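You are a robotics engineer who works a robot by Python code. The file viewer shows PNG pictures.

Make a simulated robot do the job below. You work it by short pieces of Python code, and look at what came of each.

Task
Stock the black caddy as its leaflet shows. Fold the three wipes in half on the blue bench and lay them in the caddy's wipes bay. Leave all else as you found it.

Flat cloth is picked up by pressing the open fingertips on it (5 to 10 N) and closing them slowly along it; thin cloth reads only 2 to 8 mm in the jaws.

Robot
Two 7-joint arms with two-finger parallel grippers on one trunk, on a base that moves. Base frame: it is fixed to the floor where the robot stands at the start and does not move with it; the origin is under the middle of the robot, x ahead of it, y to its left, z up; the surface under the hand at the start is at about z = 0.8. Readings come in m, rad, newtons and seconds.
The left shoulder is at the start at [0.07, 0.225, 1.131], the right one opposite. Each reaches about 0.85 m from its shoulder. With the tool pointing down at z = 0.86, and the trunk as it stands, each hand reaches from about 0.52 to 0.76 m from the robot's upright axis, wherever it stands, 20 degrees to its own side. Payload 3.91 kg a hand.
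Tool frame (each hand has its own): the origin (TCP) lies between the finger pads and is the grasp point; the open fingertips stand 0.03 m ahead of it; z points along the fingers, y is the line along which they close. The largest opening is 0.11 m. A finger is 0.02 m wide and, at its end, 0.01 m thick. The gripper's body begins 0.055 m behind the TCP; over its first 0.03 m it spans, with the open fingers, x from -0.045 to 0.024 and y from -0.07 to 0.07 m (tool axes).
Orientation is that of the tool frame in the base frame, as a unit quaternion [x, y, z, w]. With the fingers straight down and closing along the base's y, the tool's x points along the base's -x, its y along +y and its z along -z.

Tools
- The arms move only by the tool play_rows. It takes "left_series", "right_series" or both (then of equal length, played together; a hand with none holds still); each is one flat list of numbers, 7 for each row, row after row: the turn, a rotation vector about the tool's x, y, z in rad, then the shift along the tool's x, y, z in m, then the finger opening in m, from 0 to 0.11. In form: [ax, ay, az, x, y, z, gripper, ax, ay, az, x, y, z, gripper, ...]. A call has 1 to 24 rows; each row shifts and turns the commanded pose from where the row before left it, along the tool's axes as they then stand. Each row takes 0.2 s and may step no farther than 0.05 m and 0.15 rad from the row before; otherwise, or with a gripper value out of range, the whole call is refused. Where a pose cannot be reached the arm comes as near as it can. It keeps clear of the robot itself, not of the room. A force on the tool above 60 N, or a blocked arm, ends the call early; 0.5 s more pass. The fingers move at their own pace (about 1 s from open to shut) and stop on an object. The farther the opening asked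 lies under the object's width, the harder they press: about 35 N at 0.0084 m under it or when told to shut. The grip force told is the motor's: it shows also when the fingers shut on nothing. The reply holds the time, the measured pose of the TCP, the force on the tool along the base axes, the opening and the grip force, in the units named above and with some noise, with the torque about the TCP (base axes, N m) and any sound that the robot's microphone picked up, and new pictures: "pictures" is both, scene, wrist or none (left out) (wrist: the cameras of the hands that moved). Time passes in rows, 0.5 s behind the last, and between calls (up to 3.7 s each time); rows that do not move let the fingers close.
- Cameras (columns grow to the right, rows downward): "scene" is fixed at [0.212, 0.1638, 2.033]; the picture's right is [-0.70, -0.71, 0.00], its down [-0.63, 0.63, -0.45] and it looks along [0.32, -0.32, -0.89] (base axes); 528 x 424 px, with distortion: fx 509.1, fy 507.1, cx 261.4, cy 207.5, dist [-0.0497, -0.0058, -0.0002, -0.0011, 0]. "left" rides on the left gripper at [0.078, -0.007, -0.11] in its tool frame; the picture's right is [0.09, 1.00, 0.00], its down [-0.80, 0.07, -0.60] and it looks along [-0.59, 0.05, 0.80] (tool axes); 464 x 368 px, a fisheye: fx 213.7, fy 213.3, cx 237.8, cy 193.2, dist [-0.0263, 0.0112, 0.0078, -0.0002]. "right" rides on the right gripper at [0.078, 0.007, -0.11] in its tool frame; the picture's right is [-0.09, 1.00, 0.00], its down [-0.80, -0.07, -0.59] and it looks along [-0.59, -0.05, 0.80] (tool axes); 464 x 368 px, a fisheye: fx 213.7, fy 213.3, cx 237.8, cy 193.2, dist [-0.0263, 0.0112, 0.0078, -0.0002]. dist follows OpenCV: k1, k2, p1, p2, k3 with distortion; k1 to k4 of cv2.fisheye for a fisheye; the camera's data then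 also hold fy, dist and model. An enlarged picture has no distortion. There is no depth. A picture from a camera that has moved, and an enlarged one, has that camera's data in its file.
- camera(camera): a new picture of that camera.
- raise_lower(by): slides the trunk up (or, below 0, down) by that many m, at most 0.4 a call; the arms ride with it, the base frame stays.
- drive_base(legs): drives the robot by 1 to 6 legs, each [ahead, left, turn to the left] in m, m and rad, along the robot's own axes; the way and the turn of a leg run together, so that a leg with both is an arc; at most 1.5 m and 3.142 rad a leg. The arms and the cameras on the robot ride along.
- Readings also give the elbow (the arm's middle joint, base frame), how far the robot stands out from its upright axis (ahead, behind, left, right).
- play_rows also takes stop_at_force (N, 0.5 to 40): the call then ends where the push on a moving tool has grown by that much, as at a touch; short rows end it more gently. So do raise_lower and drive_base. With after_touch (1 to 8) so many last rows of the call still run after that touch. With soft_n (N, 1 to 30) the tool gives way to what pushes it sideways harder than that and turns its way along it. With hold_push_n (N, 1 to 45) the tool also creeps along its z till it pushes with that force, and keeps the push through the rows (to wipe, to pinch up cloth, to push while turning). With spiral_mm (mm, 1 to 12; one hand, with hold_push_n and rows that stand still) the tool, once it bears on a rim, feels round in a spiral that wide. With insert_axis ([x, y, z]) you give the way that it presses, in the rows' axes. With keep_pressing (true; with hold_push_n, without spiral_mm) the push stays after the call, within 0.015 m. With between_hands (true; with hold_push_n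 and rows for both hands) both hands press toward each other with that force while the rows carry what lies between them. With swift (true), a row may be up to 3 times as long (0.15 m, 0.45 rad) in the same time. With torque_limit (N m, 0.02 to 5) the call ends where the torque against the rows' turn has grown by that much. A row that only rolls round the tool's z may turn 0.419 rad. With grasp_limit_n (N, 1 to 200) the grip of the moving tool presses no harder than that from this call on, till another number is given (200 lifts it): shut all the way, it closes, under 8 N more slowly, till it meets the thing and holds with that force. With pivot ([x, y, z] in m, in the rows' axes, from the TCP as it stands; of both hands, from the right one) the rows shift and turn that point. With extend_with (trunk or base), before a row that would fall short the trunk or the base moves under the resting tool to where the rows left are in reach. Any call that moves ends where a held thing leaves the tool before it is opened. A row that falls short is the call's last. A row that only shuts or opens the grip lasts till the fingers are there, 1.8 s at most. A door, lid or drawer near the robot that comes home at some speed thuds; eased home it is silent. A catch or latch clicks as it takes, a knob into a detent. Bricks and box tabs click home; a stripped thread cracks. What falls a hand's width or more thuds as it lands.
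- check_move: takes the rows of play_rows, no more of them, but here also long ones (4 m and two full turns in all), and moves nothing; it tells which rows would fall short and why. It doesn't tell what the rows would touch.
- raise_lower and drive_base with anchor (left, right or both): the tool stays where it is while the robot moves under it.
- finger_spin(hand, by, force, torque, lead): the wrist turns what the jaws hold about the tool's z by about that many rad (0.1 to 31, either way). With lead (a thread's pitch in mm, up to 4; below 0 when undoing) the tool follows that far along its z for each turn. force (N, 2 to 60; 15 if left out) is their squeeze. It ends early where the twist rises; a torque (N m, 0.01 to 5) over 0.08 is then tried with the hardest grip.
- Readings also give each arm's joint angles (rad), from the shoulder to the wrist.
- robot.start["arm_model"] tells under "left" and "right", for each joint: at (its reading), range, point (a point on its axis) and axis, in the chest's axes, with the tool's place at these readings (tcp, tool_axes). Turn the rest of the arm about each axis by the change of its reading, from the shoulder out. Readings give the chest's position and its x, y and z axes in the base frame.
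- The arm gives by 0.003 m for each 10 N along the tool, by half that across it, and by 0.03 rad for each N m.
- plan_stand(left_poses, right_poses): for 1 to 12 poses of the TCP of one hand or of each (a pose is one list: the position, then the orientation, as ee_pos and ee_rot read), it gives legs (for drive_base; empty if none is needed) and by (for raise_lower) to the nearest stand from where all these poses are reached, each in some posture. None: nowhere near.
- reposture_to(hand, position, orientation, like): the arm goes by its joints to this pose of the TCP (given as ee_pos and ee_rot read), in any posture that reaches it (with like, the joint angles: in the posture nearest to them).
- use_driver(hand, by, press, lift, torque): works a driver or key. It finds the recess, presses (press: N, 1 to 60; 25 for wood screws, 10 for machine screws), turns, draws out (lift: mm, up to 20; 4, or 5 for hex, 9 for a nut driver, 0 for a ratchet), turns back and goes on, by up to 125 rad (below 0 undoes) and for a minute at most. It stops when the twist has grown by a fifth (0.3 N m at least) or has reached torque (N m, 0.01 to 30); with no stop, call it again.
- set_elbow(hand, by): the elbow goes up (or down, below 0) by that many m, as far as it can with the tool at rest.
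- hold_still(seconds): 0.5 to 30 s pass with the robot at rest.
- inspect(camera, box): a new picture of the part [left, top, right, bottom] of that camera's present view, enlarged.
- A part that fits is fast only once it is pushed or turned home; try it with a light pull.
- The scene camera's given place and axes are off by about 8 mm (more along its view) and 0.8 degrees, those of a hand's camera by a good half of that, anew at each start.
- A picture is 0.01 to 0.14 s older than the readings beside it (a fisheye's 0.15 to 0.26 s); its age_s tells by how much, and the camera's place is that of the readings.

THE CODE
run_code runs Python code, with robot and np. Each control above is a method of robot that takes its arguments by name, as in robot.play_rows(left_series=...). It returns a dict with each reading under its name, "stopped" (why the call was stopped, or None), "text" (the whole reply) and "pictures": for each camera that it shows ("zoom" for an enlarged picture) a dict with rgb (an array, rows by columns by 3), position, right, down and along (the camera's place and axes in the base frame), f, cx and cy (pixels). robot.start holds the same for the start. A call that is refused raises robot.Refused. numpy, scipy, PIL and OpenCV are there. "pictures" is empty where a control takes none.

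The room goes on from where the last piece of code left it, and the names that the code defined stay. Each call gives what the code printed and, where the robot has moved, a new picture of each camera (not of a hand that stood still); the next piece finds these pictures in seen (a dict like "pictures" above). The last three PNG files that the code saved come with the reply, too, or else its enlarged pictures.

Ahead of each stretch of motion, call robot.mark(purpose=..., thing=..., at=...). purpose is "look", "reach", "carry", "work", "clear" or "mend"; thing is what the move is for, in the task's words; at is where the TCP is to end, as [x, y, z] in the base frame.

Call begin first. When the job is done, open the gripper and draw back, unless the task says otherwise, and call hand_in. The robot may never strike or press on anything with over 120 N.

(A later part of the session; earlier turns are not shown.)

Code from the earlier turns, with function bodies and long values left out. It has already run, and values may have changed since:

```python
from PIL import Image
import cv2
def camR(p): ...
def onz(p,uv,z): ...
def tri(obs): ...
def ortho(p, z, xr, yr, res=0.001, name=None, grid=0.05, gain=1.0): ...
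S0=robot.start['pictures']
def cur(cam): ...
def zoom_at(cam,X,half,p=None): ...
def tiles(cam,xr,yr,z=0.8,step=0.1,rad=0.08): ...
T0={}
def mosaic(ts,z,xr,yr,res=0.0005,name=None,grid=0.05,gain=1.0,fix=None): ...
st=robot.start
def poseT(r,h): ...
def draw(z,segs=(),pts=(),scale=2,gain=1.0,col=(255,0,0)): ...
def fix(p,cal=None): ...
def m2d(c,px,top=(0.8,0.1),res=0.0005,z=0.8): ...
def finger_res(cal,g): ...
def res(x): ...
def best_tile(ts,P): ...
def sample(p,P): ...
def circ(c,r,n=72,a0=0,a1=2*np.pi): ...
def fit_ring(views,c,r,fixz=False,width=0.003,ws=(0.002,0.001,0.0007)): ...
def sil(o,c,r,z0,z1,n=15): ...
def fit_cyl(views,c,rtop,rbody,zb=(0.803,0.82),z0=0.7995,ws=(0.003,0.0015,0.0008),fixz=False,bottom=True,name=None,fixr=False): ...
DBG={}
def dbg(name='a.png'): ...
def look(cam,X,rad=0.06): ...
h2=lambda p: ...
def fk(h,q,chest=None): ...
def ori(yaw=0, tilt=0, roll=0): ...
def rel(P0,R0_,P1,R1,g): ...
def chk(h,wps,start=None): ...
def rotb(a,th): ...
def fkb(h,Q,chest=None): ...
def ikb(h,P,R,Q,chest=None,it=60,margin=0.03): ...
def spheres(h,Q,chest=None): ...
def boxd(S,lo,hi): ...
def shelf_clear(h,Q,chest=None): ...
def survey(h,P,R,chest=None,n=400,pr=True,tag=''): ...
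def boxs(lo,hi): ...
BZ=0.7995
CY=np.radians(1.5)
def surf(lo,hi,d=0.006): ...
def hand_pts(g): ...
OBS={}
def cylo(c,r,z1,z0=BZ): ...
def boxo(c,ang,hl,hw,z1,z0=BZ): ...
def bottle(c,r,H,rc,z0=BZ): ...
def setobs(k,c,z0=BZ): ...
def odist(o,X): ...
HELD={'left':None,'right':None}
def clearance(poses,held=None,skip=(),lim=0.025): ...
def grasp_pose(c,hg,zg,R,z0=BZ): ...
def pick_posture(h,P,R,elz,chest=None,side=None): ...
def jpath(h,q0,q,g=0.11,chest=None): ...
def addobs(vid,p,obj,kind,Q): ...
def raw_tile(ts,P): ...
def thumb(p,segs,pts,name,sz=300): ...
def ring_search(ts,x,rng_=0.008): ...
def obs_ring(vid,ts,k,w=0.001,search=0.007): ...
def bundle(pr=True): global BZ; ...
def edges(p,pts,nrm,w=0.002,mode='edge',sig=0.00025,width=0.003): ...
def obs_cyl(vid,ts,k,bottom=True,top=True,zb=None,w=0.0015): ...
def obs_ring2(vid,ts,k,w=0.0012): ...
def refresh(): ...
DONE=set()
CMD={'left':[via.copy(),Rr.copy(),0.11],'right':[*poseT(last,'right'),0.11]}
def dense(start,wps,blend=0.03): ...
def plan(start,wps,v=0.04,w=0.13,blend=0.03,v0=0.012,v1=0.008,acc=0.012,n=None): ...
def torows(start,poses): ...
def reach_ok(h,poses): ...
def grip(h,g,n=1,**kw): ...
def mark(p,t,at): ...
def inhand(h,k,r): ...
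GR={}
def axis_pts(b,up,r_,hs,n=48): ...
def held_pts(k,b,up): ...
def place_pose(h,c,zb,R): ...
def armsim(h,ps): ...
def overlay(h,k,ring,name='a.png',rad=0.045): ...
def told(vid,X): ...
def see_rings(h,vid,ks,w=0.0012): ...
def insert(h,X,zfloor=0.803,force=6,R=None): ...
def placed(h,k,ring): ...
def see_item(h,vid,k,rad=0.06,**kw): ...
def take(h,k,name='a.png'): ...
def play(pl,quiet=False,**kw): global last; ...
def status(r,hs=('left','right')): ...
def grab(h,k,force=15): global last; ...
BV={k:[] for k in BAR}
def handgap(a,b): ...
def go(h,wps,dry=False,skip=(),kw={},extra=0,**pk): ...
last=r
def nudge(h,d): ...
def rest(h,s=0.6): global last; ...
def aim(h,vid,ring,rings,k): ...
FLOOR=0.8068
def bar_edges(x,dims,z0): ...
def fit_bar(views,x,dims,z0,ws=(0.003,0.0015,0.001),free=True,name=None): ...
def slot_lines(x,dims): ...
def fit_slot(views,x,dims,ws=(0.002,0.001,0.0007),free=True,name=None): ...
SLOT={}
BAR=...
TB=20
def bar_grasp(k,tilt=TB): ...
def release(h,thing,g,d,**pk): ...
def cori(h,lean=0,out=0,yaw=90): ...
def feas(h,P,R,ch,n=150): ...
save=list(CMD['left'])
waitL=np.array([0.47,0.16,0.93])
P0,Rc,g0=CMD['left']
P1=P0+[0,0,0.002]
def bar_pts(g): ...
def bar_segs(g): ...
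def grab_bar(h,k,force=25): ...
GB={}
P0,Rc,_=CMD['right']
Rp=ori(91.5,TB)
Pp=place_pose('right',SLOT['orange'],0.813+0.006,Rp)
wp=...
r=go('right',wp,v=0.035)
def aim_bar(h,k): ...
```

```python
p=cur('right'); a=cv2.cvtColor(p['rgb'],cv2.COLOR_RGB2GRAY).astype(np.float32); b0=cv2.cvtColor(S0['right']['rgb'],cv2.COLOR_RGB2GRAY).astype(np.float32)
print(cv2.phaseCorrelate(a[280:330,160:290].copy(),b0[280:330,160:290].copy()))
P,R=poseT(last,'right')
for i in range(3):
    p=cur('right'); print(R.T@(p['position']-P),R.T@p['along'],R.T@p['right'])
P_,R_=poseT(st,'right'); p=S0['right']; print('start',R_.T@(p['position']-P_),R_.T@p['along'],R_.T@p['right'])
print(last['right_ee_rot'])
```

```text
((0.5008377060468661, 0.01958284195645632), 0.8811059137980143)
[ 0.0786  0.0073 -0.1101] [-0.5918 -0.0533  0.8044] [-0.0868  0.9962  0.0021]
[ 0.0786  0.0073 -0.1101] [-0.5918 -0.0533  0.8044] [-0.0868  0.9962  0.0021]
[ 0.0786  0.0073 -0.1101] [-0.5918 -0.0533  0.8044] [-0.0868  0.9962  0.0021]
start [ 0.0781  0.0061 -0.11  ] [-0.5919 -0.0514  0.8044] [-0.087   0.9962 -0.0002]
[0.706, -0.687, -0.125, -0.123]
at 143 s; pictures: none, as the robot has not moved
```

```python
def orth(M): U,_,Vt=np.linalg.svd(M); return U@Vt
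def tool_from_cam(h,p):
    P_,R_=poseT(st,h); p0=S0[h]; Rm=orth(camR(p))@orth(camR(p0)).T
    return p['position']+Rm@(P_-p0['position']),Rm@R_
def fit_held_bar(h,z,name='a.png',k=None):
    P,R=tool_from_cam(h,z); b=P+R@GB[h][0]; u=R@GB[h][1]
    y,e=fit_bar([z],[b[0],b[1],np.arctan2(u[1],u[0])],(0.035,0.01,0.02),b[2],free=False,ws=(0.0015,0.001))
    return b,u,y
z=look('right',[*SLOT['orange'][:2],0.82],0.05); P,R=tool_from_cam('right',z); y0=SLOT['orange']
print(P-poseT(last,'right')[0])
draw(fix(z),[P+s@R.T for s in bar_segs(GB['right'])]+[np.array(e[:2]) for e in slot_lines(y0[:3],y0[3:]+[-0.0015,-0.0015,0])]+[np.array(e[:2]) for e in slot_lines(y0[:3],y0[3:]+[0.0015,0.0015,0])],gain=2.2,scale=3).save('a.png')
print(fit_held_bar('right',z), y0)
zs=look('scene',[*y0[:2],0.82],0.05); draw(fix(zs),[P+s@R.T for s in bar_segs(GB['right'])]+[np.array(e[:2]) for e in slot_lines(y0[:3],y0[3:])],gain=2).save('b.png')
```

```text
[-0.0009 -0.0005 -0.0001]
(array([ 0.4804, -0.0144,  0.8187]), array([-0.0263,  0.9997,  0.0009]), array([ 0.4804, -0.0145,  1.5937,  0.035 ,  0.01  ,  0.02  ])) [ 0.4806 -0.0136  1.5966  0.0372  0.0125  0.813 ]
at 143 s; pictures: a.png, b.png
```

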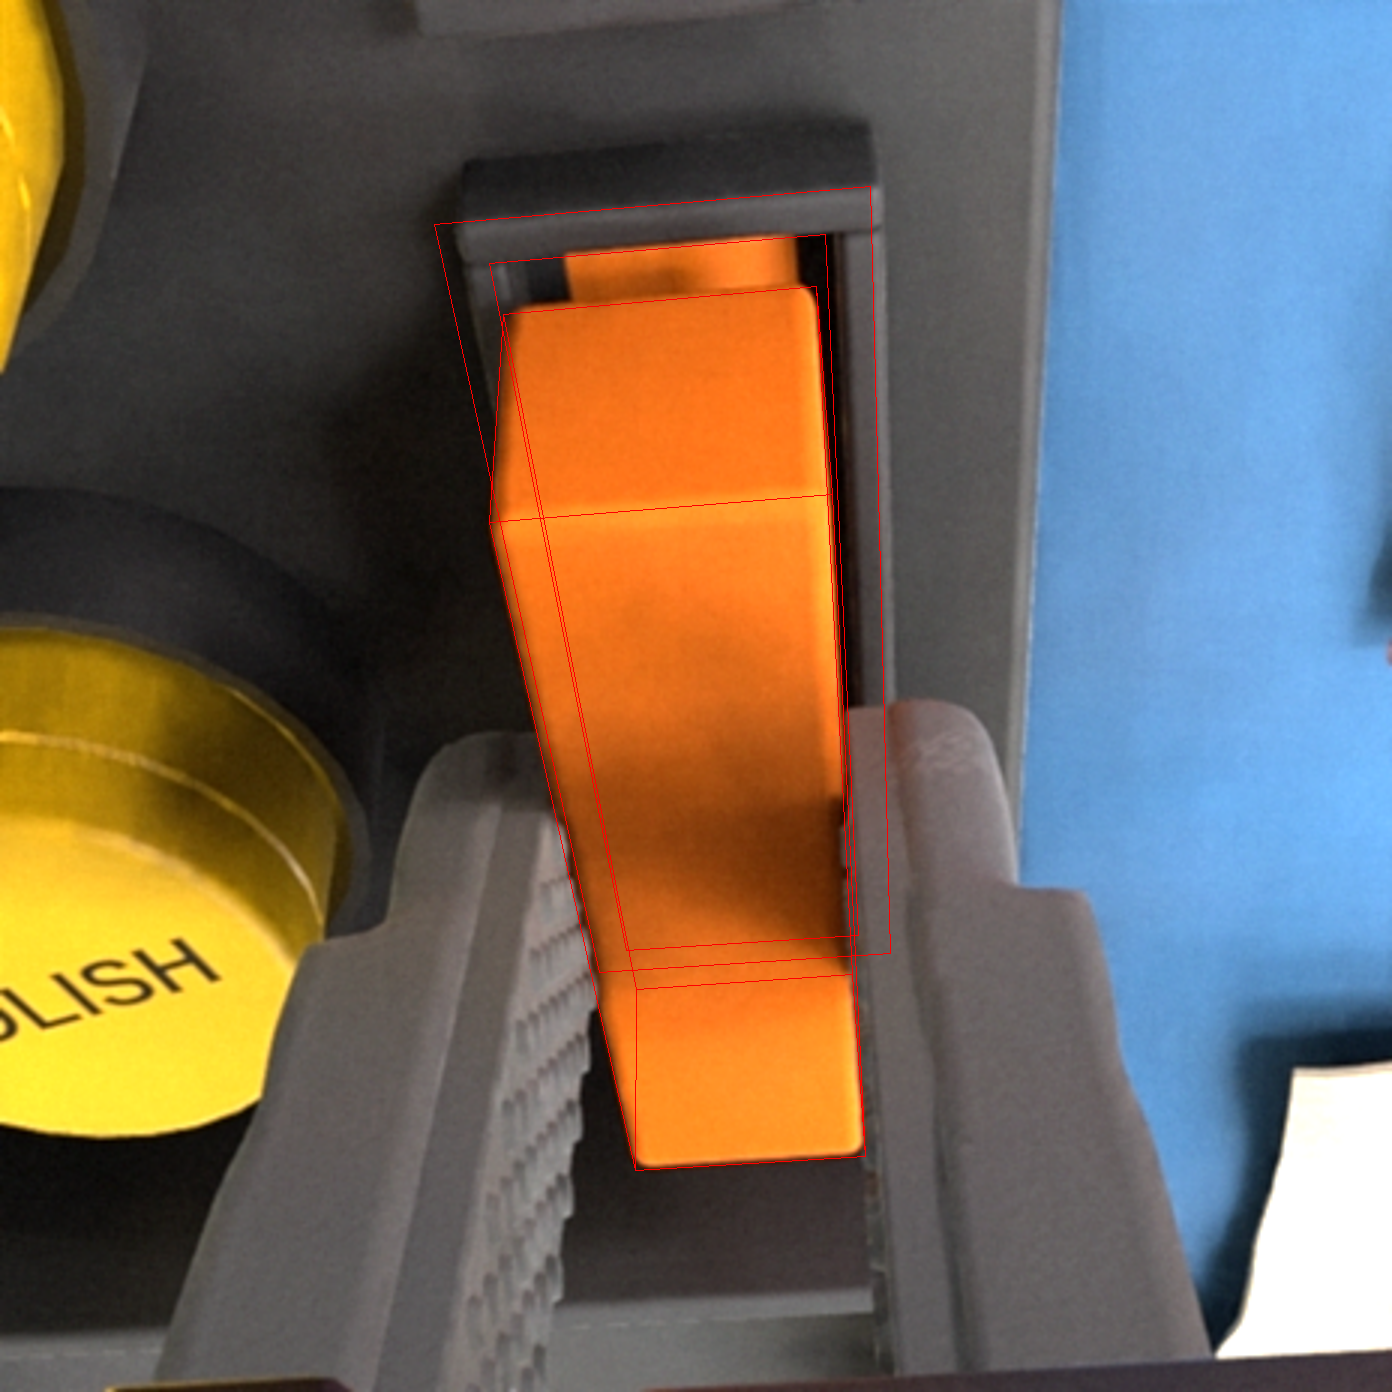

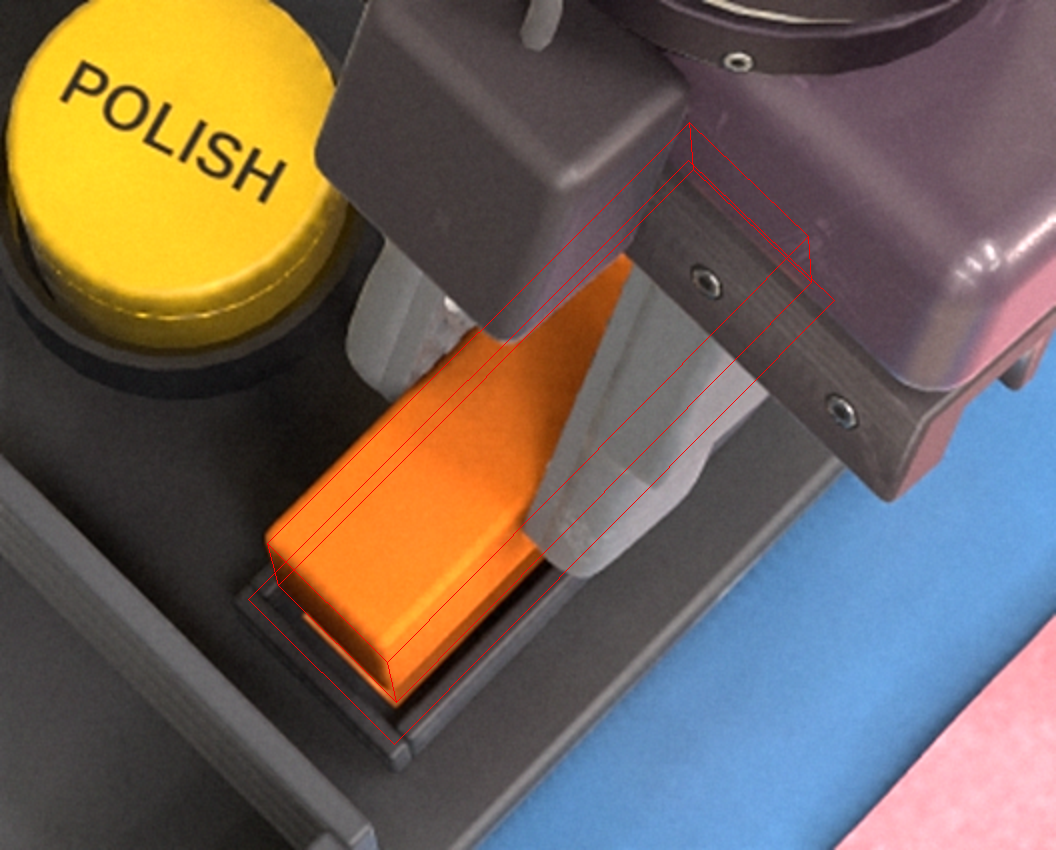

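```python
def insert_d(h,d,**kw):
    P,R=poseT(last,h); b=P+R@GR[h][0]; return insert(h,b+np.r_[d,0],**kw)
b=insert_d('right',[-0.0008,0.0008],zfloor=0.8055)
z=look('right',[*SLOT['orange'][:2],0.82],0.05); draw(z,gain=2).save('a.png')
```

```text
right t 144.2 P [ 0.4806 -0.0211  0.8463] err mm [ 0.6 -0.9  0. ] mrad [ 3. -2.  1.] F [-0.8, -1.0, 0.9] w 0.0192 grip 20.7
   q [ 1.56  0.54 -1.67  1.7  -1.14  0.12  1.14] elbow [0.338, -0.361, 1.129] shelf 0.105
    ["stopped in row 4 (right hand): the force on the tool changed by as much as was asked; the commanded pose now lies on the row's line, as far along as the tool got"]
base of the item at [ 0.4805 -0.0136  0.8068] off [ 0.1 -0.5]
at 144 s; pictures: scene, right, a.png
```

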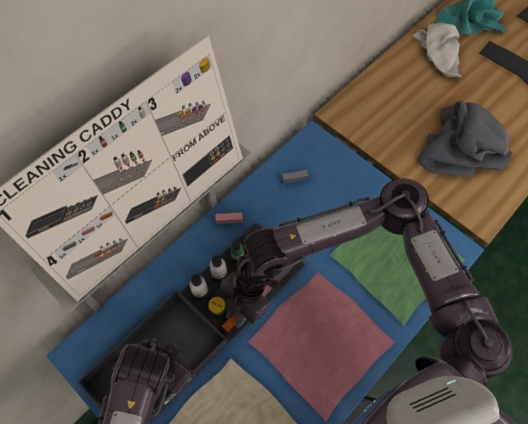

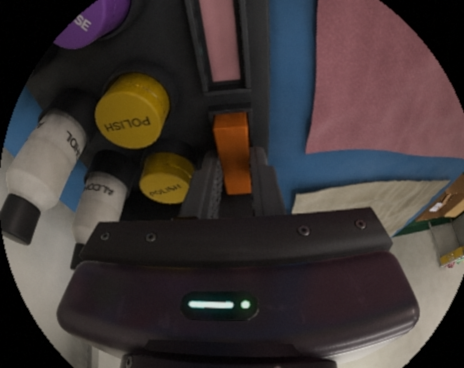

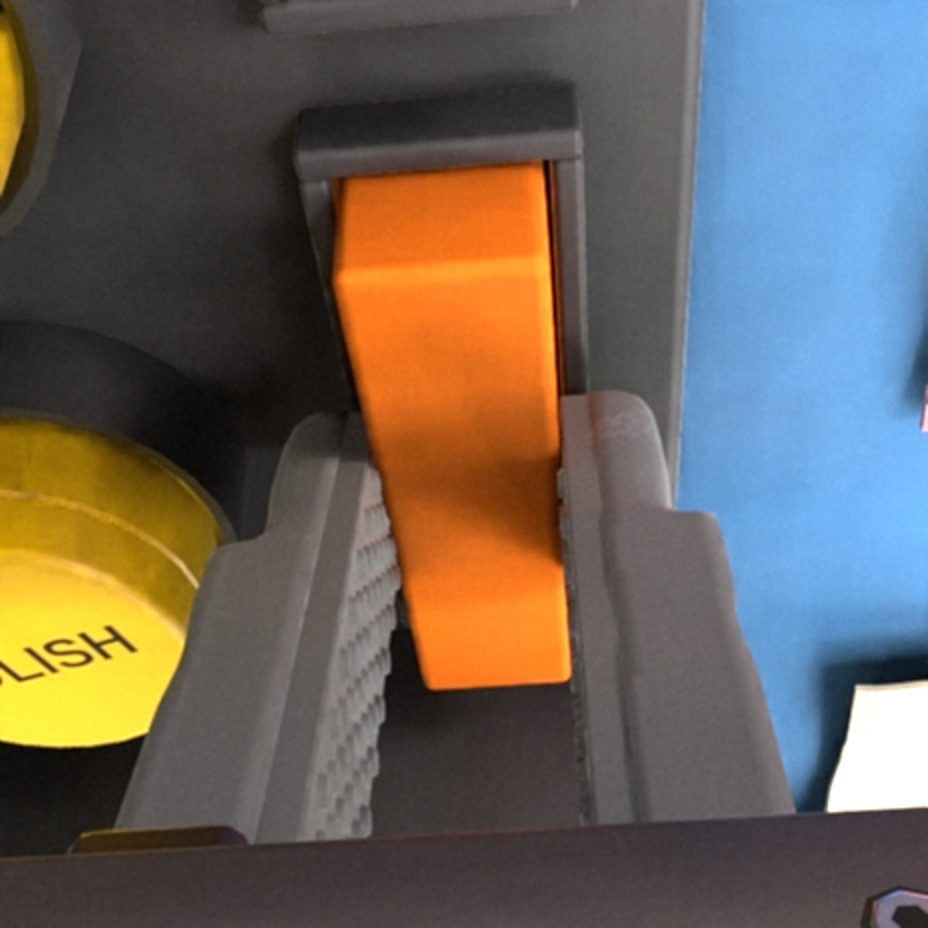

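```python
def place_bar(h,k): HELD[h]=None; DONE.add(k); y=SLOT[k]; OBS[k]=[boxo(y,y[2],0.035,0.01,FLOOR+0.02)]
place_bar('right','orange')
zp=look('scene',[0.75,-0.19,0.85],0.09); zq=BV['pink'][0]; zl_=raw_tile(T0['left'],np.array([[0.76,-0.17,0.8],[0.78,-0.21,0.8]]))
ims=[]
for z in (zp,zq,zl_):
    segs=[np.array([[x,y,0.8],[x,y,0.95]]) for x,y in ((0.75,-0.18),(0.75,-0.20))]
    ims.append(np.array(draw(fix(z),segs,gain=1.5))[:850])
Image.fromarray(np.hstack([im[:850] for im in ims[:2]])).save('a.png'); Image.fromarray(ims[2]).save('b.png')
P,R=poseT(last,'right'); zs=look('scene',P-0.07*R[:,2],0.1)
segs=[P+s@R.T for s in boxs((-0.026,-0.06,-0.105),(0.026,0.06,-0.055))+boxs((-0.047,-0.019,-0.1),(-0.026,0.019,-0.055))]
draw(fix(zs),segs,gain=2).save('c.png')
```

```text
at 144 s; pictures: a.png, b.png, c.png
```

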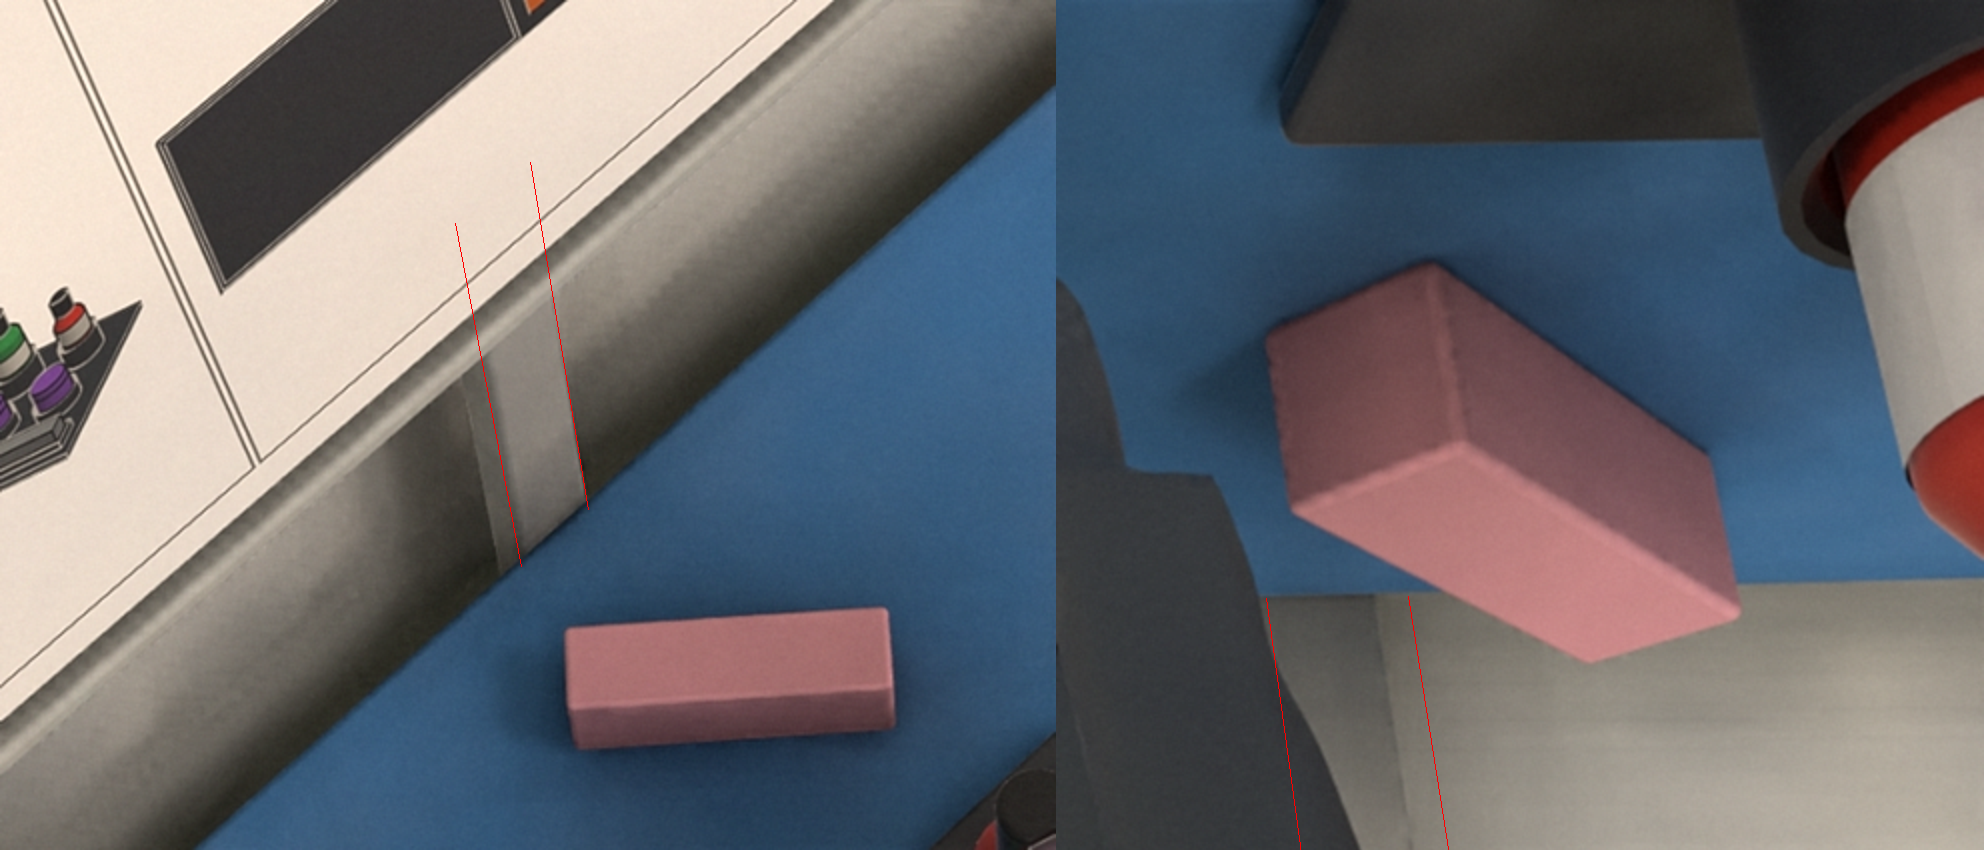

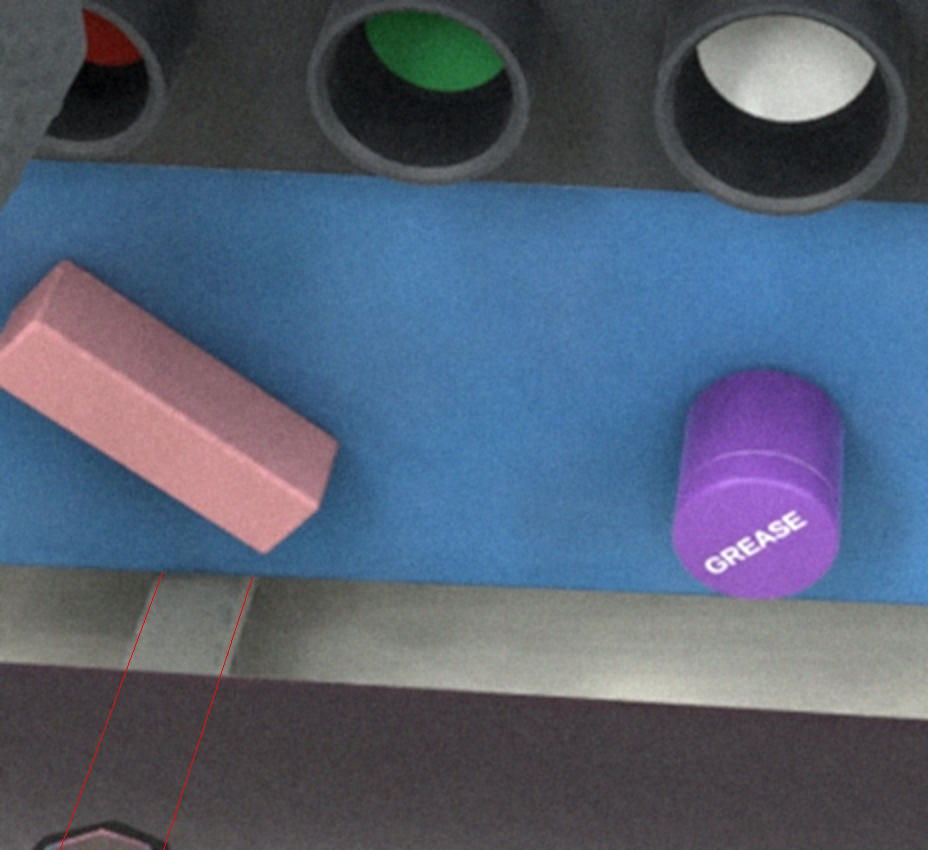

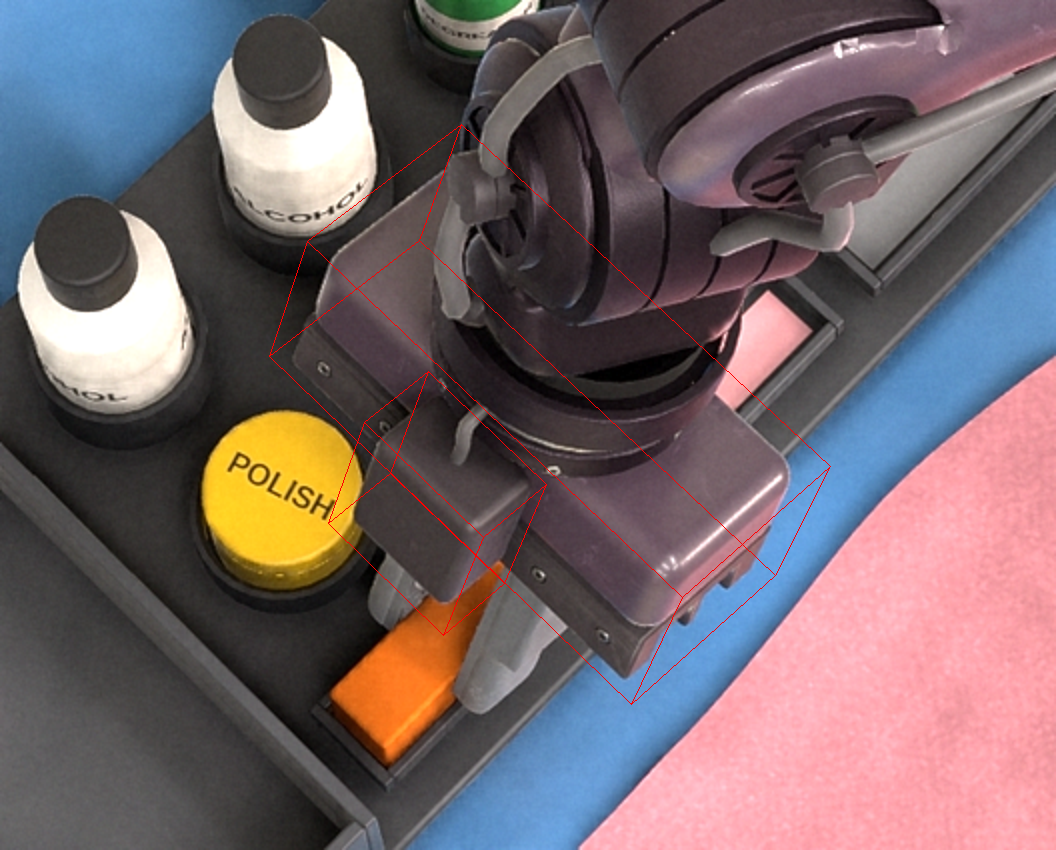

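```python
BODY=np.vstack([surf((-0.026,-0.06,-0.105),(0.026,0.06,-0.055),0.007),surf((-0.047,-0.019,-0.1),(-0.026,0.019,-0.055),0.008),surf((-0.035,-0.035,-0.15),(0.035,0.035,-0.105),0.012),surf((0.068,-0.022,-0.138),(0.103,0.022,-0.102),0.01),surf((0.03,-0.012,-0.145),(0.08,0.012,-0.125),0.012)])
OBS['wall']=[boxo((0.8465,0),CY,0.1,1.5,2,0)]
P0,Rc,_=CMD['right']; save=list(CMD['right']); back=P0-0.035*Rc[:,2]; CMD['right']=[back,Rc,0.03]
Pg,Rg=bar_grasp('pink'); fw=np.array([np.cos(BAR['pink'][2]),np.sin(BAR['pink'][2]),0]); Pg=Pg-0.003*fw
print(Pg,clearance([(Pg,Rg,0.036)],lim=0.03))
wp=[(np.array([0.485,-0.27,0.885]),ori(70,TB),0.034,0.08),(Pg-0.115*fw+[0.012,0,0.03],Rg,0.036,0.05),(Pg-0.02*fw+[0,0,0.022],Rg,0.036,0.02),(Pg,Rg,0.036)]
ps=go('right',wp,dry=True); CMD['right']=save
```

```text
[ 0.6853 -0.1994  0.8407] {('hand', 'pink'): (0.008, 0), ('hand', 'bench'): (0.0096, 0), ('hand', 'wall'): (0.018, 0), ('hand', 'red'): (0.0034, 0)}
right 15 rows; every row is in reach {('hand', 'y2c'): (0.0147, 6), ('hand', 'p1'): (0.0158, 13), ('hand', 'p2'): (0.017, 19), ('hand', 'pink'): (0.008, 59), ('hand', 'red'): (0.0034, 59), ('hand', 'bench'): (0.0096, 59), ('hand', 'wall'): (0.018, 59)} other hand 0.154
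   sim: shelf -0.0 err 0.0 end q [ 1.55  0.46 -1.73  0.84 -1.11  0.25  1.16] elbow z min 1.13
at 144 s; pictures: scene
```

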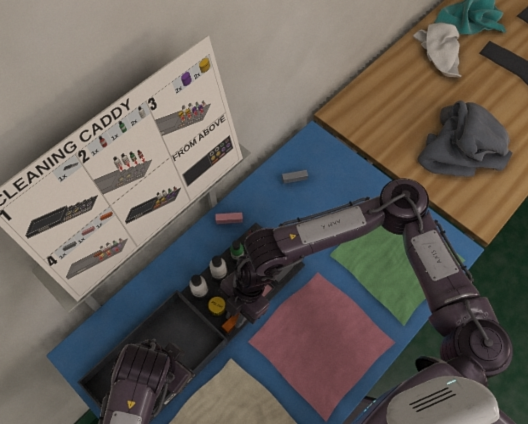

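```python
ch=(np.array(last['chest position']),np.array(last['chest axes']).T)
def detail(h,Q):
    S,rad=spheres(h,Q,ch); S2=S.copy(); S2[...,0]+=0.0255*S2[...,1]; d=boxd(S2,(0.636,-0.232,1.127),(0.80,0.241,1.5))-rad
    i,j=np.unravel_index(d.argmin(),d.shape); return 'shelf %.3f at pose %d sphere %d'%(d.min(),i,j),S[i,j].round(3)
q0=np.array([last['right_joint angles']])
for dy in (0,8,15):
  for tilt in (12,20,28):
    for sh in (0.0,0.008):
        R_=ori(49.5+dy,tilt); Pq=grasp_pose(BAR['pink'],0.008+0.01*np.sin(np.radians(tilt))+0.006*np.cos(np.radians(tilt)),0.024,R_,BZ)-sh*fw
        Q,e=ikb('right',Pq+[0,0,0.016],R_,np.array([[1.55,0.46,-1.73,0.84,-1.11,0.25,1.16]]),ch)
        c=clearance([(Pq,R_,0.036)],lim=0.03)
        print(dy,tilt,sh,{k[1]:v[0] for k,v in c.items() if k[1]!='bench'},detail('right',Q),Q[0].round(2),e.round(4))
```

```text
0 12 0.0 {'pink': 0.008, 'wall': 0.0082, 'red': 0.0157} ('shelf -0.040 at pose 0 sphere 15', array([ 0.651, -0.23 ,  1.119])) [ 1.61  0.24 -1.85  0.55 -1.26  0.36  1.09] [0.]
0 12 0.008 {'pink': 0.008, 'wall': 0.0136, 'red': 0.0097} ('shelf -0.037 at pose 0 sphere 15', array([ 0.646, -0.238,  1.119])) [ 1.61  0.29 -1.83  0.63 -1.26  0.33  1.1 ] [0.]
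0 20 0.0 {'pink': 0.008, 'wall': 0.016, 'red': 0.0057} ('shelf -0.013 at pose 0 sphere 13', array([ 0.62 , -0.248,  1.106])) [ 1.58  0.45 -1.73  0.84 -1.14  0.26  1.16] [0.]
0 20 0.008 {'pink': 0.008, 'wall': 0.0213, 'red': 0.0014} ('shelf -0.006 at pose 0 sphere 13', array([ 0.615, -0.255,  1.106])) [ 1.58  0.49 -1.72  0.88 -1.14  0.25  1.16] [0.]
0 28 0.0 {'pink': 0.008, 'wall': 0.0237, 'red': -0.0003} ('shelf 0.023 at pose 0 sphere 14', array([ 0.589, -0.261,  1.091])) [ 1.52  0.6  -1.64  1.02 -1.01  0.22  1.18] [0.]
0 28 0.008 {'pink': 0.008, 'ringR': 0.0297, 'wall': 0.0291, 'red': -0.0008} ('shelf 0.030 at pose 0 sphere 14', array([ 0.584, -0.267,  1.091])) [ 1.52  0.63 -1.64  1.05 -1.01  0.22  1.18] [0.]
8 12 0.0 {'pink': 0.0063, 'wall': 0.0041, 'red': 0.0128} ('shelf -0.040 at pose 0 sphere 15', array([ 0.655, -0.227,  1.119])) [ 1.61  0.19 -1.93  0.46 -1.26  0.47  0.93] [0.]
8 12 0.008 {'pink': 0.0063, 'wall': 0.0094, 'red': 0.0094} ('shelf -0.039 at pose 0 sphere 15', array([ 0.65 , -0.237,  1.119])) [ 1.62  0.25 -1.9   0.55 -1.26  0.42  0.95] [0.]
8 20 0.0 {'pink': 0.0062, 'wall': 0.0105, 'red': 0.0074} ('shelf -0.018 at pose 0 sphere 13', array([ 0.629, -0.249,  1.106])) [ 1.59  0.41 -1.78  0.75 -1.15  0.37  1.  ] [0.]
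8 20 0.008 {'pink': 0.0062, 'wall': 0.0159, 'red': 0.0072} ('shelf -0.013 at pose 0 sphere 14', array([ 0.617, -0.238,  1.103])) [ 1.59  0.44 -1.77  0.8  -1.15  0.35  1.  ] [0.]
8 28 0.0 {'pink': 0.0061, 'wall': 0.017, 'red': 0.0071} ('shelf 0.015 at pose 0 sphere 14', array([ 0.602, -0.263,  1.091])) [ 1.54  0.55 -1.69  0.91 -1.03  0.34  1.02] [0.]
8 28 0.008 {'pink': 0.0061, 'ringR': 0.0292, 'wall': 0.0224, 'red': 0.0063} ('shelf 0.022 at pose 0 sphere 14', array([ 0.597, -0.27 ,  1.091])) [ 1.54  0.58 -1.69  0.95 -1.03  0.34  1.02] [0.]
15 12 0.0 {'pink': 0.0045, 'wall': 0.0013, 'red': 0.0148} ('shelf -0.039 at pose 0 sphere 15', array([ 0.658, -0.22 ,  1.118])) [ 1.6   0.12 -2.05  0.36 -1.26  0.61  0.79] [0.]
15 12 0.008 {'pink': 0.0045, 'wall': 0.0066, 'red': 0.0137} ('shelf -0.040 at pose 0 sphere 15', array([ 0.654, -0.233,  1.119])) [ 1.62  0.2  -1.97  0.47 -1.27  0.52  0.8 ] [0.]
15 20 0.0 {'pink': 0.0043, 'wall': 0.0066, 'red': 0.0137} ('shelf -0.021 at pose 0 sphere 13', array([ 0.637, -0.247,  1.106])) [ 1.6   0.35 -1.84  0.65 -1.16  0.47  0.85] [0.]
15 20 0.008 {'pink': 0.0043, 'wall': 0.0119, 'red': 0.0128} ('shelf -0.018 at pose 0 sphere 14', array([ 0.626, -0.237,  1.102])) [ 1.6   0.39 -1.83  0.71 -1.16  0.45  0.86] [0.]
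15 28 0.0 {'pink': 0.0043, 'wall': 0.0118, 'red': 0.0134} ('shelf 0.007 at pose 0 sphere 14', array([ 0.615, -0.263,  1.091])) [ 1.56  0.49 -1.75  0.8  -1.06  0.46  0.87] [0.]
15 28 0.008 {'pink': 0.0043, 'ringR': 0.0294, 'wall': 0.0172, 'red': 0.0125} ('shelf 0.014 at pose 0 sphere 14', array([ 0.61 , -0.27 ,  1.091])) [ 1.56  0.53 -1.74  0.84 -1.06  0.45  0.88] [0.]
at 144 s; pictures: none, as the robot has not moved
```

```python
TP=34; Rg=ori(49.5+12,TP); Pg=grasp_pose(BAR['pink'],0.008+0.01*np.sin(np.radians(TP))+0.004*np.cos(np.radians(TP)),0.026,Rg,BZ)-0.004*fw
f2=np.array([np.cos(np.radians(58)),np.sin(np.radians(58)),0])
CMD['right']=[back,Rc,0.03]
wp=[(np.array([0.475,-0.27,0.89]),ori(72,26),0.036,0.08),(Pg-0.11*f2+[0.008,0,0.03],Rg,0.042,0.05),(Pg-0.022*f2+[0,0,0.02],Rg,0.042,0.02),(Pg,Rg,0.042)]
ps=go('right',wp,dry=True); print(detail('right',armsim('right',ps))); CMD['right']=save
R_=ori(91.5,TP); Pq=grasp_pose(SLOT['pink'],0.008+0.01*np.sin(np.radians(TP))+0.004*np.cos(np.radians(TP)),0.026,R_,FLOOR); print(clearance([(Pq,R_,0.03)],lim=0.02))
```

```text
right 15 rows; every row is in reach {('hand', 'y2c'): (0.0164, 6), ('hand', 'p1'): (0.0198, 12), ('hand', 'pink'): (0.0071, 51), ('hand', 'bench'): (0.0095, 59), ('hand', 'red'): (0.0104, 59)} other hand 0.155
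   sim: shelf 0.052 err 0.0 end q [ 1.48  0.61 -1.68  0.94 -0.93  0.42  0.94] elbow z min 1.11
   sim: shelf 0.052 err 0.0 end q [ 1.48  0.61 -1.68  0.94 -0.93  0.42  0.94] elbow z min 1.11
('shelf 0.052 at pose 14 sphere 14', array([ 0.593, -0.29 ,  1.063]))
{('hand', 'ringY2'): (0.0139, 0), ('hand', 'ringP1'): (0.0156, 0), ('hand', 'slotpink'): (0.0021, 0), ('hand', 'bench'): (0.0153, 0), ('hand', 'y2c'): (0.0154, 0), ('hand', 'p1'): (0.0054, 0)}
at 144 s; pictures: scene
```

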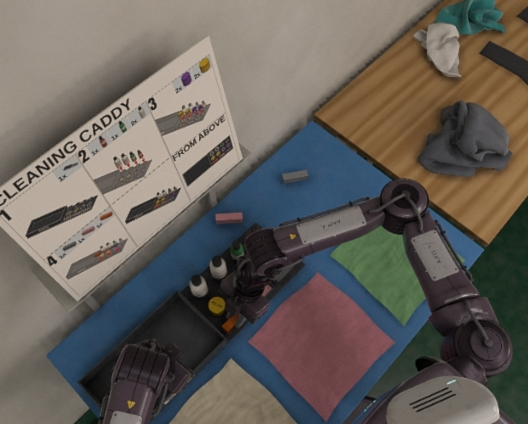

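```python
release('right','orange bar',0.03,0.035)
mark('reach','pink bar',Pg)
r=go('right',wp,v0=0.02,extra=1,v=0.035,kw=dict())
z=look('right',[*BAR['pink'][:2],0.81],0.06)
draw(fix(z),[np.array(e[:2]) for e in bar_edges(BAR['pink'],(0.035,0.01,0.02),BZ)],gain=1.5).save('a.png')
```

```text
right t 145.7 P [ 0.4805 -0.0331  0.8796] err mm [ 0.2 -0.9  0.4] mrad [ 3. -2.  1.] F [0.3, -0.6, -0.5] w 0.0302 grip 0.1
   q [ 1.61  0.58 -1.63  1.73 -1.2   0.17  1.16] elbow [0.332, -0.372, 1.144] shelf 0.106
right t 149.5 P [ 0.684  -0.2077  0.8398] err mm [ 0.9 -1.   0.3] mrad [-3. -2.  4.] F [-1.3, -2.8, 1.4] w 0.0422 grip 0.0
   q [ 1.46  0.63 -1.62  0.96 -0.96  0.38  0.91] elbow [0.323, -0.385, 1.108] shelf 0.050
at 149 s; pictures: scene, right, a.png
```

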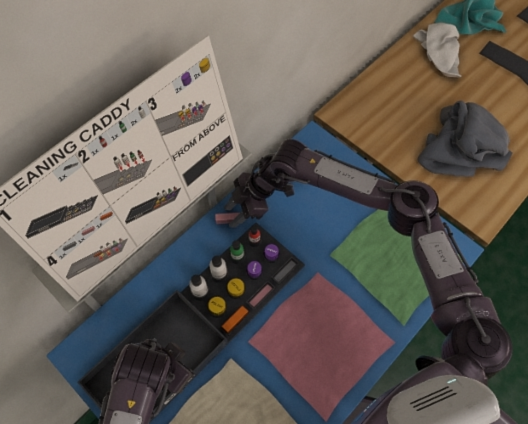

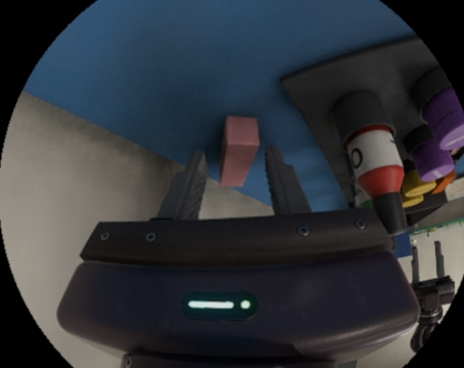

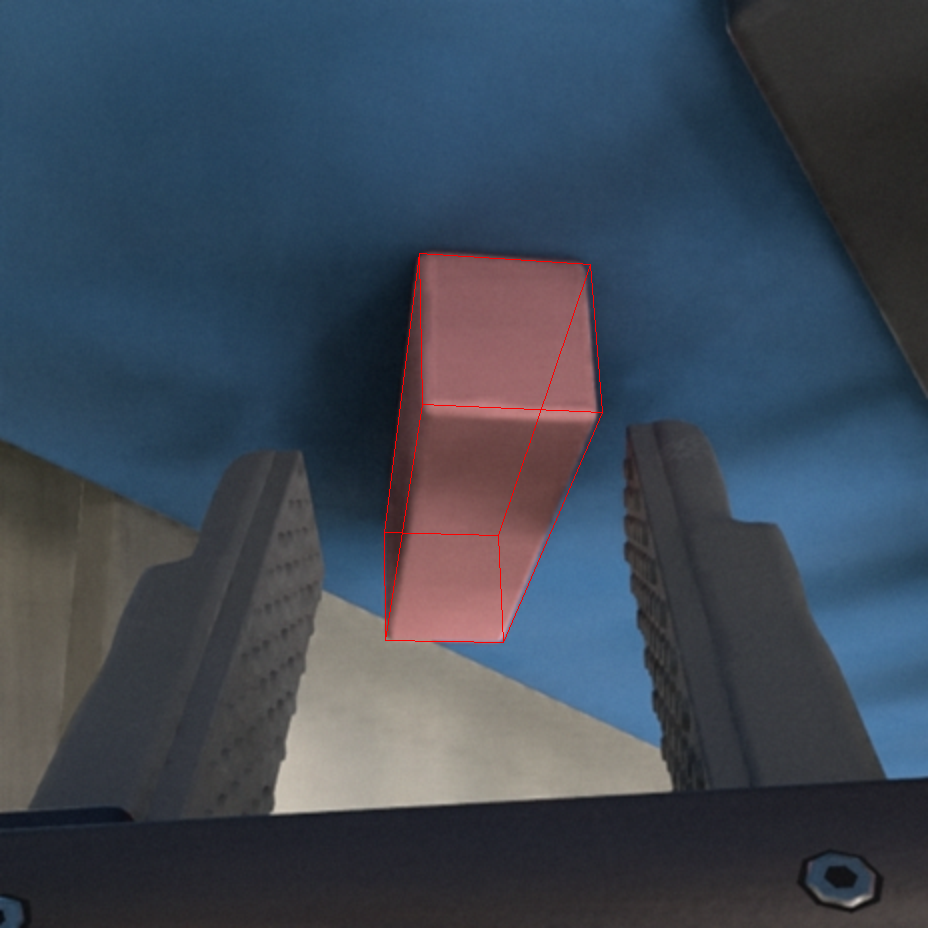

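```python
def grab_bar(h,k,force=25):
    r=grip(h,0.0,grasp_limit_n=force)
    z=look(h,[*BAR[k][:2],0.81],0.05); P,R=tool_from_cam(h,z); yaw=np.arctan2(-R[0,1],R[1,1])
    c0=R.T@(np.r_[BAR[k][:2],BZ]-P); c0[1]=0; c0=P+R@c0
    y,e=fit_bar([z],[c0[0],c0[1],yaw],(0.035,0.01,0.02),BZ,free=False,ws=(0.003,0.0015,0.001))
    cs=R.T@(np.r_[y[:2],BZ]-P); up=R.T@np.array([0,0,1.]); u=R.T@np.array([np.cos(y[2]),np.sin(y[2]),0])
    print('seen',cs,'expected',R.T@(c0-P),'axis',u,'fit',round(e,2))
    GR[h]=(cs,up); GB[h]=(cs,u,up); HELD[h]=bar_pts(GB[h]); OBS.pop(k)
    draw(fix(z),[P+s@R.T for s in bar_segs(GB[h])],gain=1.5).save('a.png')
grab_bar('right','pink')
P0,Rc,_=CMD['right']; Rp=ori(91.5,TP)
Pp=place_pose('right',SLOT['pink'][:2]+[-0.0005,0],0.813+0.006,Rp)
wp=[(P0-0.008*f2+[0,0,0.012],Rc,0,0.01),(P0-0.12*f2+[0.005,0,0.028],Rc,0,0.05),(np.array([0.475,-0.285,0.875]),ori(84,TP),0,0.07),(Pp+[-0.006,-0.04,0.014],Rp,0,0.03),(Pp,Rp,0)]
ps=go('right',wp,dry=True,v=0.03)
```

```text
right t 150.6 P [ 0.6837 -0.2079  0.8399] err mm [ 0.6 -1.2  0.4] mrad [-1.  2.  5.] F [-1.3, -0.6, 0.8] w 0.0194 grip 18.0
   q [ 1.46  0.62 -1.62  0.95 -0.97  0.38  0.91] elbow [0.324, -0.384, 1.109] shelf 0.050
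seen [0.0064 0.0002 0.0428] expected [ 0.0055 -0.      0.0433] axis [-0.8298 -0.0184  0.5577] fit 0.09
right 16 rows; every row is in reach {('hand', 'bench'): (0.0125, 0), ('hand', 'red'): (0.0115, 0), ('load', 'bench'): (0.0039, 0), ('load', 'slotpink'): (0.0059, 59), ('load', 'slotgrey'): (0.0106, 54), ('hand', 'slotpink'): (0.0145, 59), ('hand', 'p1'): (0.014, 59), ('load', 'slotorange'): (0.0159, 59), ('load', 'ringY2'): (0.0197, 59), ('load', 'orange'): (0.0187, 59)} other hand 0.245
   sim: shelf 0.054 err 0.0 end q [ 1.45  0.93 -1.59  1.77 -1.03  0.32  0.85] elbow z min 1.11
at 151 s; pictures: scene, right, a.png
```

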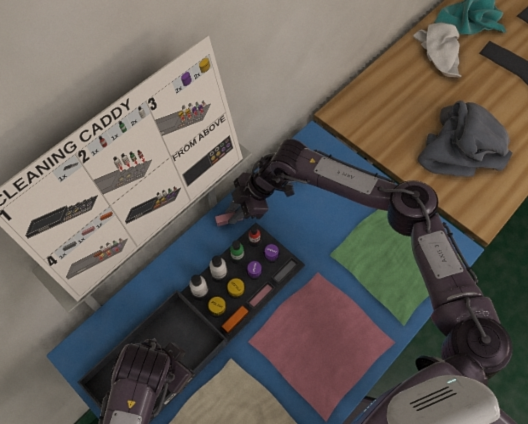

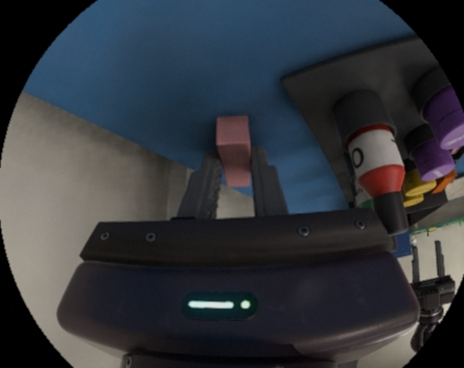

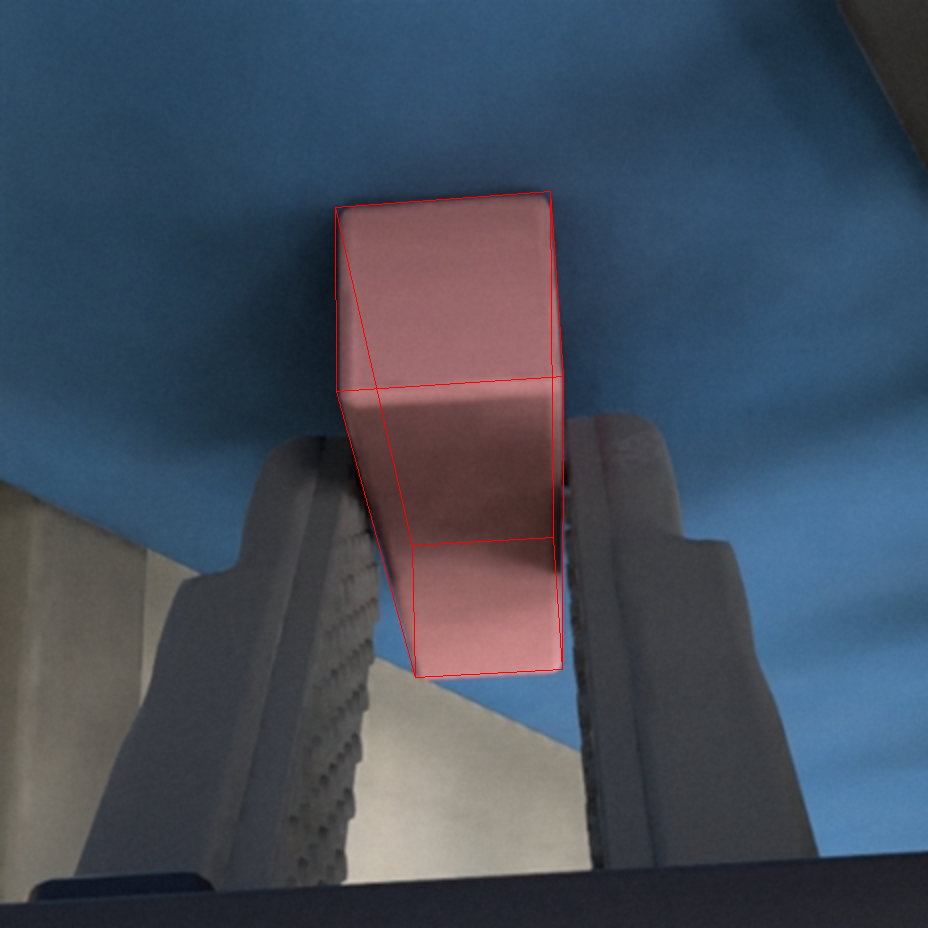

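```python
c,u,up=GB['right']; c=np.array([0.006,0,0.043]); u=u*[1,0,1]; u/=np.linalg.norm(u); GB['right']=(c,u,up); GR['right']=(c,up)
Pp=place_pose('right',SLOT['pink'][:2]+[-0.0005,0],0.813+0.006,Rp)
wp[-2]=(Pp+[-0.006,-0.04,0.014],Rp,0,0.03); wp[-1]=(Pp,Rp,0)
mark('carry','pink bar',place_pose('right',SLOT['pink'],FLOOR,Rp))
r=go('right',wp,v=0.03)
def aim_bar(h,k):
    rest(h); y0=SLOT[k]; z=look(h,[*y0[:2],0.82],0.05); P,R=tool_from_cam(h,z)
    b,u,y=fit_held_bar(h,z); print('bar model',b,'seen',y[:3],'slot',y0[:3],'pitch',u[2])
    segs=[P+s@R.T for s in bar_segs(GB[h])]+[np.array(e[:2]) for d in (-0.0015,0.0015) for e in slot_lines(y0[:3],y0[3:]+[d,d,0])]
    draw(fix(z),segs,gain=2.2,scale=3).save('a.png')
    zs=look('scene',[*y0[:2],0.82],0.05); draw(fix(zs),segs,gain=2).save('b.png')
if not r['stopped']: aim_bar('right','pink')
```

```text
right t 152.3 P [ 0.5863 -0.3019  0.8687] err mm [-0.  -1.3 -0.5] mrad [-2. -2. -0.] F [-0.8, -0.2, 1.9] w 0.014 grip 0.1
   q [ 1.48  1.05 -1.56  1.36 -1.08  0.41  0.78] elbow [0.235, -0.476, 1.122] shelf 0.158
    ['stopped in row 6 (right hand): the held thing left the tool; the commanded pose is now the measured one']
at 152 s; pictures: scene, right
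```

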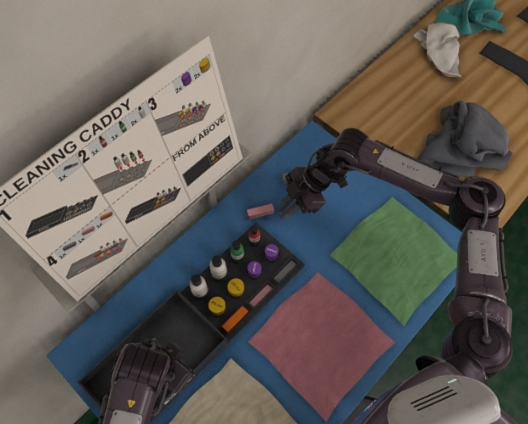

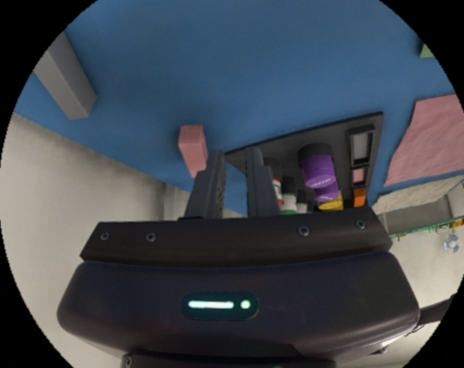

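```python
HELD['right']=None; P,R=poseT(last,'right'); CMD['right']=[P,R,0.0]
zs=look('scene',[0.65,-0.255,0.81],0.07); p=cur('scene'); p['cam']='scene'
c0=onz(fix(p),[(260.5,210)],BZ+0.02)[0]; print(c0)
best=None
for a in (52,56,60,64):
    y,e=fit_bar([zs],[c0[0],c0[1],np.radians(a)],(0.035,0.01,0.02),BZ,free=False,ws=(0.005,0.003,0.0015,0.001))
    if best is None or e<best[1]: best=(y,e)
y,e=best; print(y,np.degrees(y[2]),e)
BAR['pink']=list(y[:3]); OBS['pink']=[boxo(y,y[2],0.035,0.01,BZ+0.02)]
draw(fix(zs),[np.array(e[:2]) for e in bar_edges(y[:3],y[3:],BZ)],gain=1.5).save('a.png')
TP=24; Rg=ori(np.degrees(y[2]),TP); Pg=grasp_pose(y,0.0065+0.01*np.sin(np.radians(TP))+0.005*np.cos(np.radians(TP)),0.025,Rg,BZ)
CMD['right'][2]=0.042
wp=[(Pg-0.035*Rg[:,2],Rg,0.042,0.015),(Pg,Rg,0.04)]
ps=go('right',wp,dry=True,v=0.014)
```

```text
[ 0.6477 -0.2637  0.821 ]
[ 0.6486 -0.264   1.0685  0.035   0.01    0.02  ] 61.218366668776284 0.16062909794184924
right 7 rows; every row is in reach {('hand', 'pink'): (0.01, 59), ('hand', 'bench'): (0.008, 59)} other hand 0.395
   sim: shelf 0.075 err 0.0 end q [ 1.5   0.73 -1.65  1.02 -1.13  0.31  0.85] elbow z min 1.12
at 153 s; pictures: scene, right, a.png
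```

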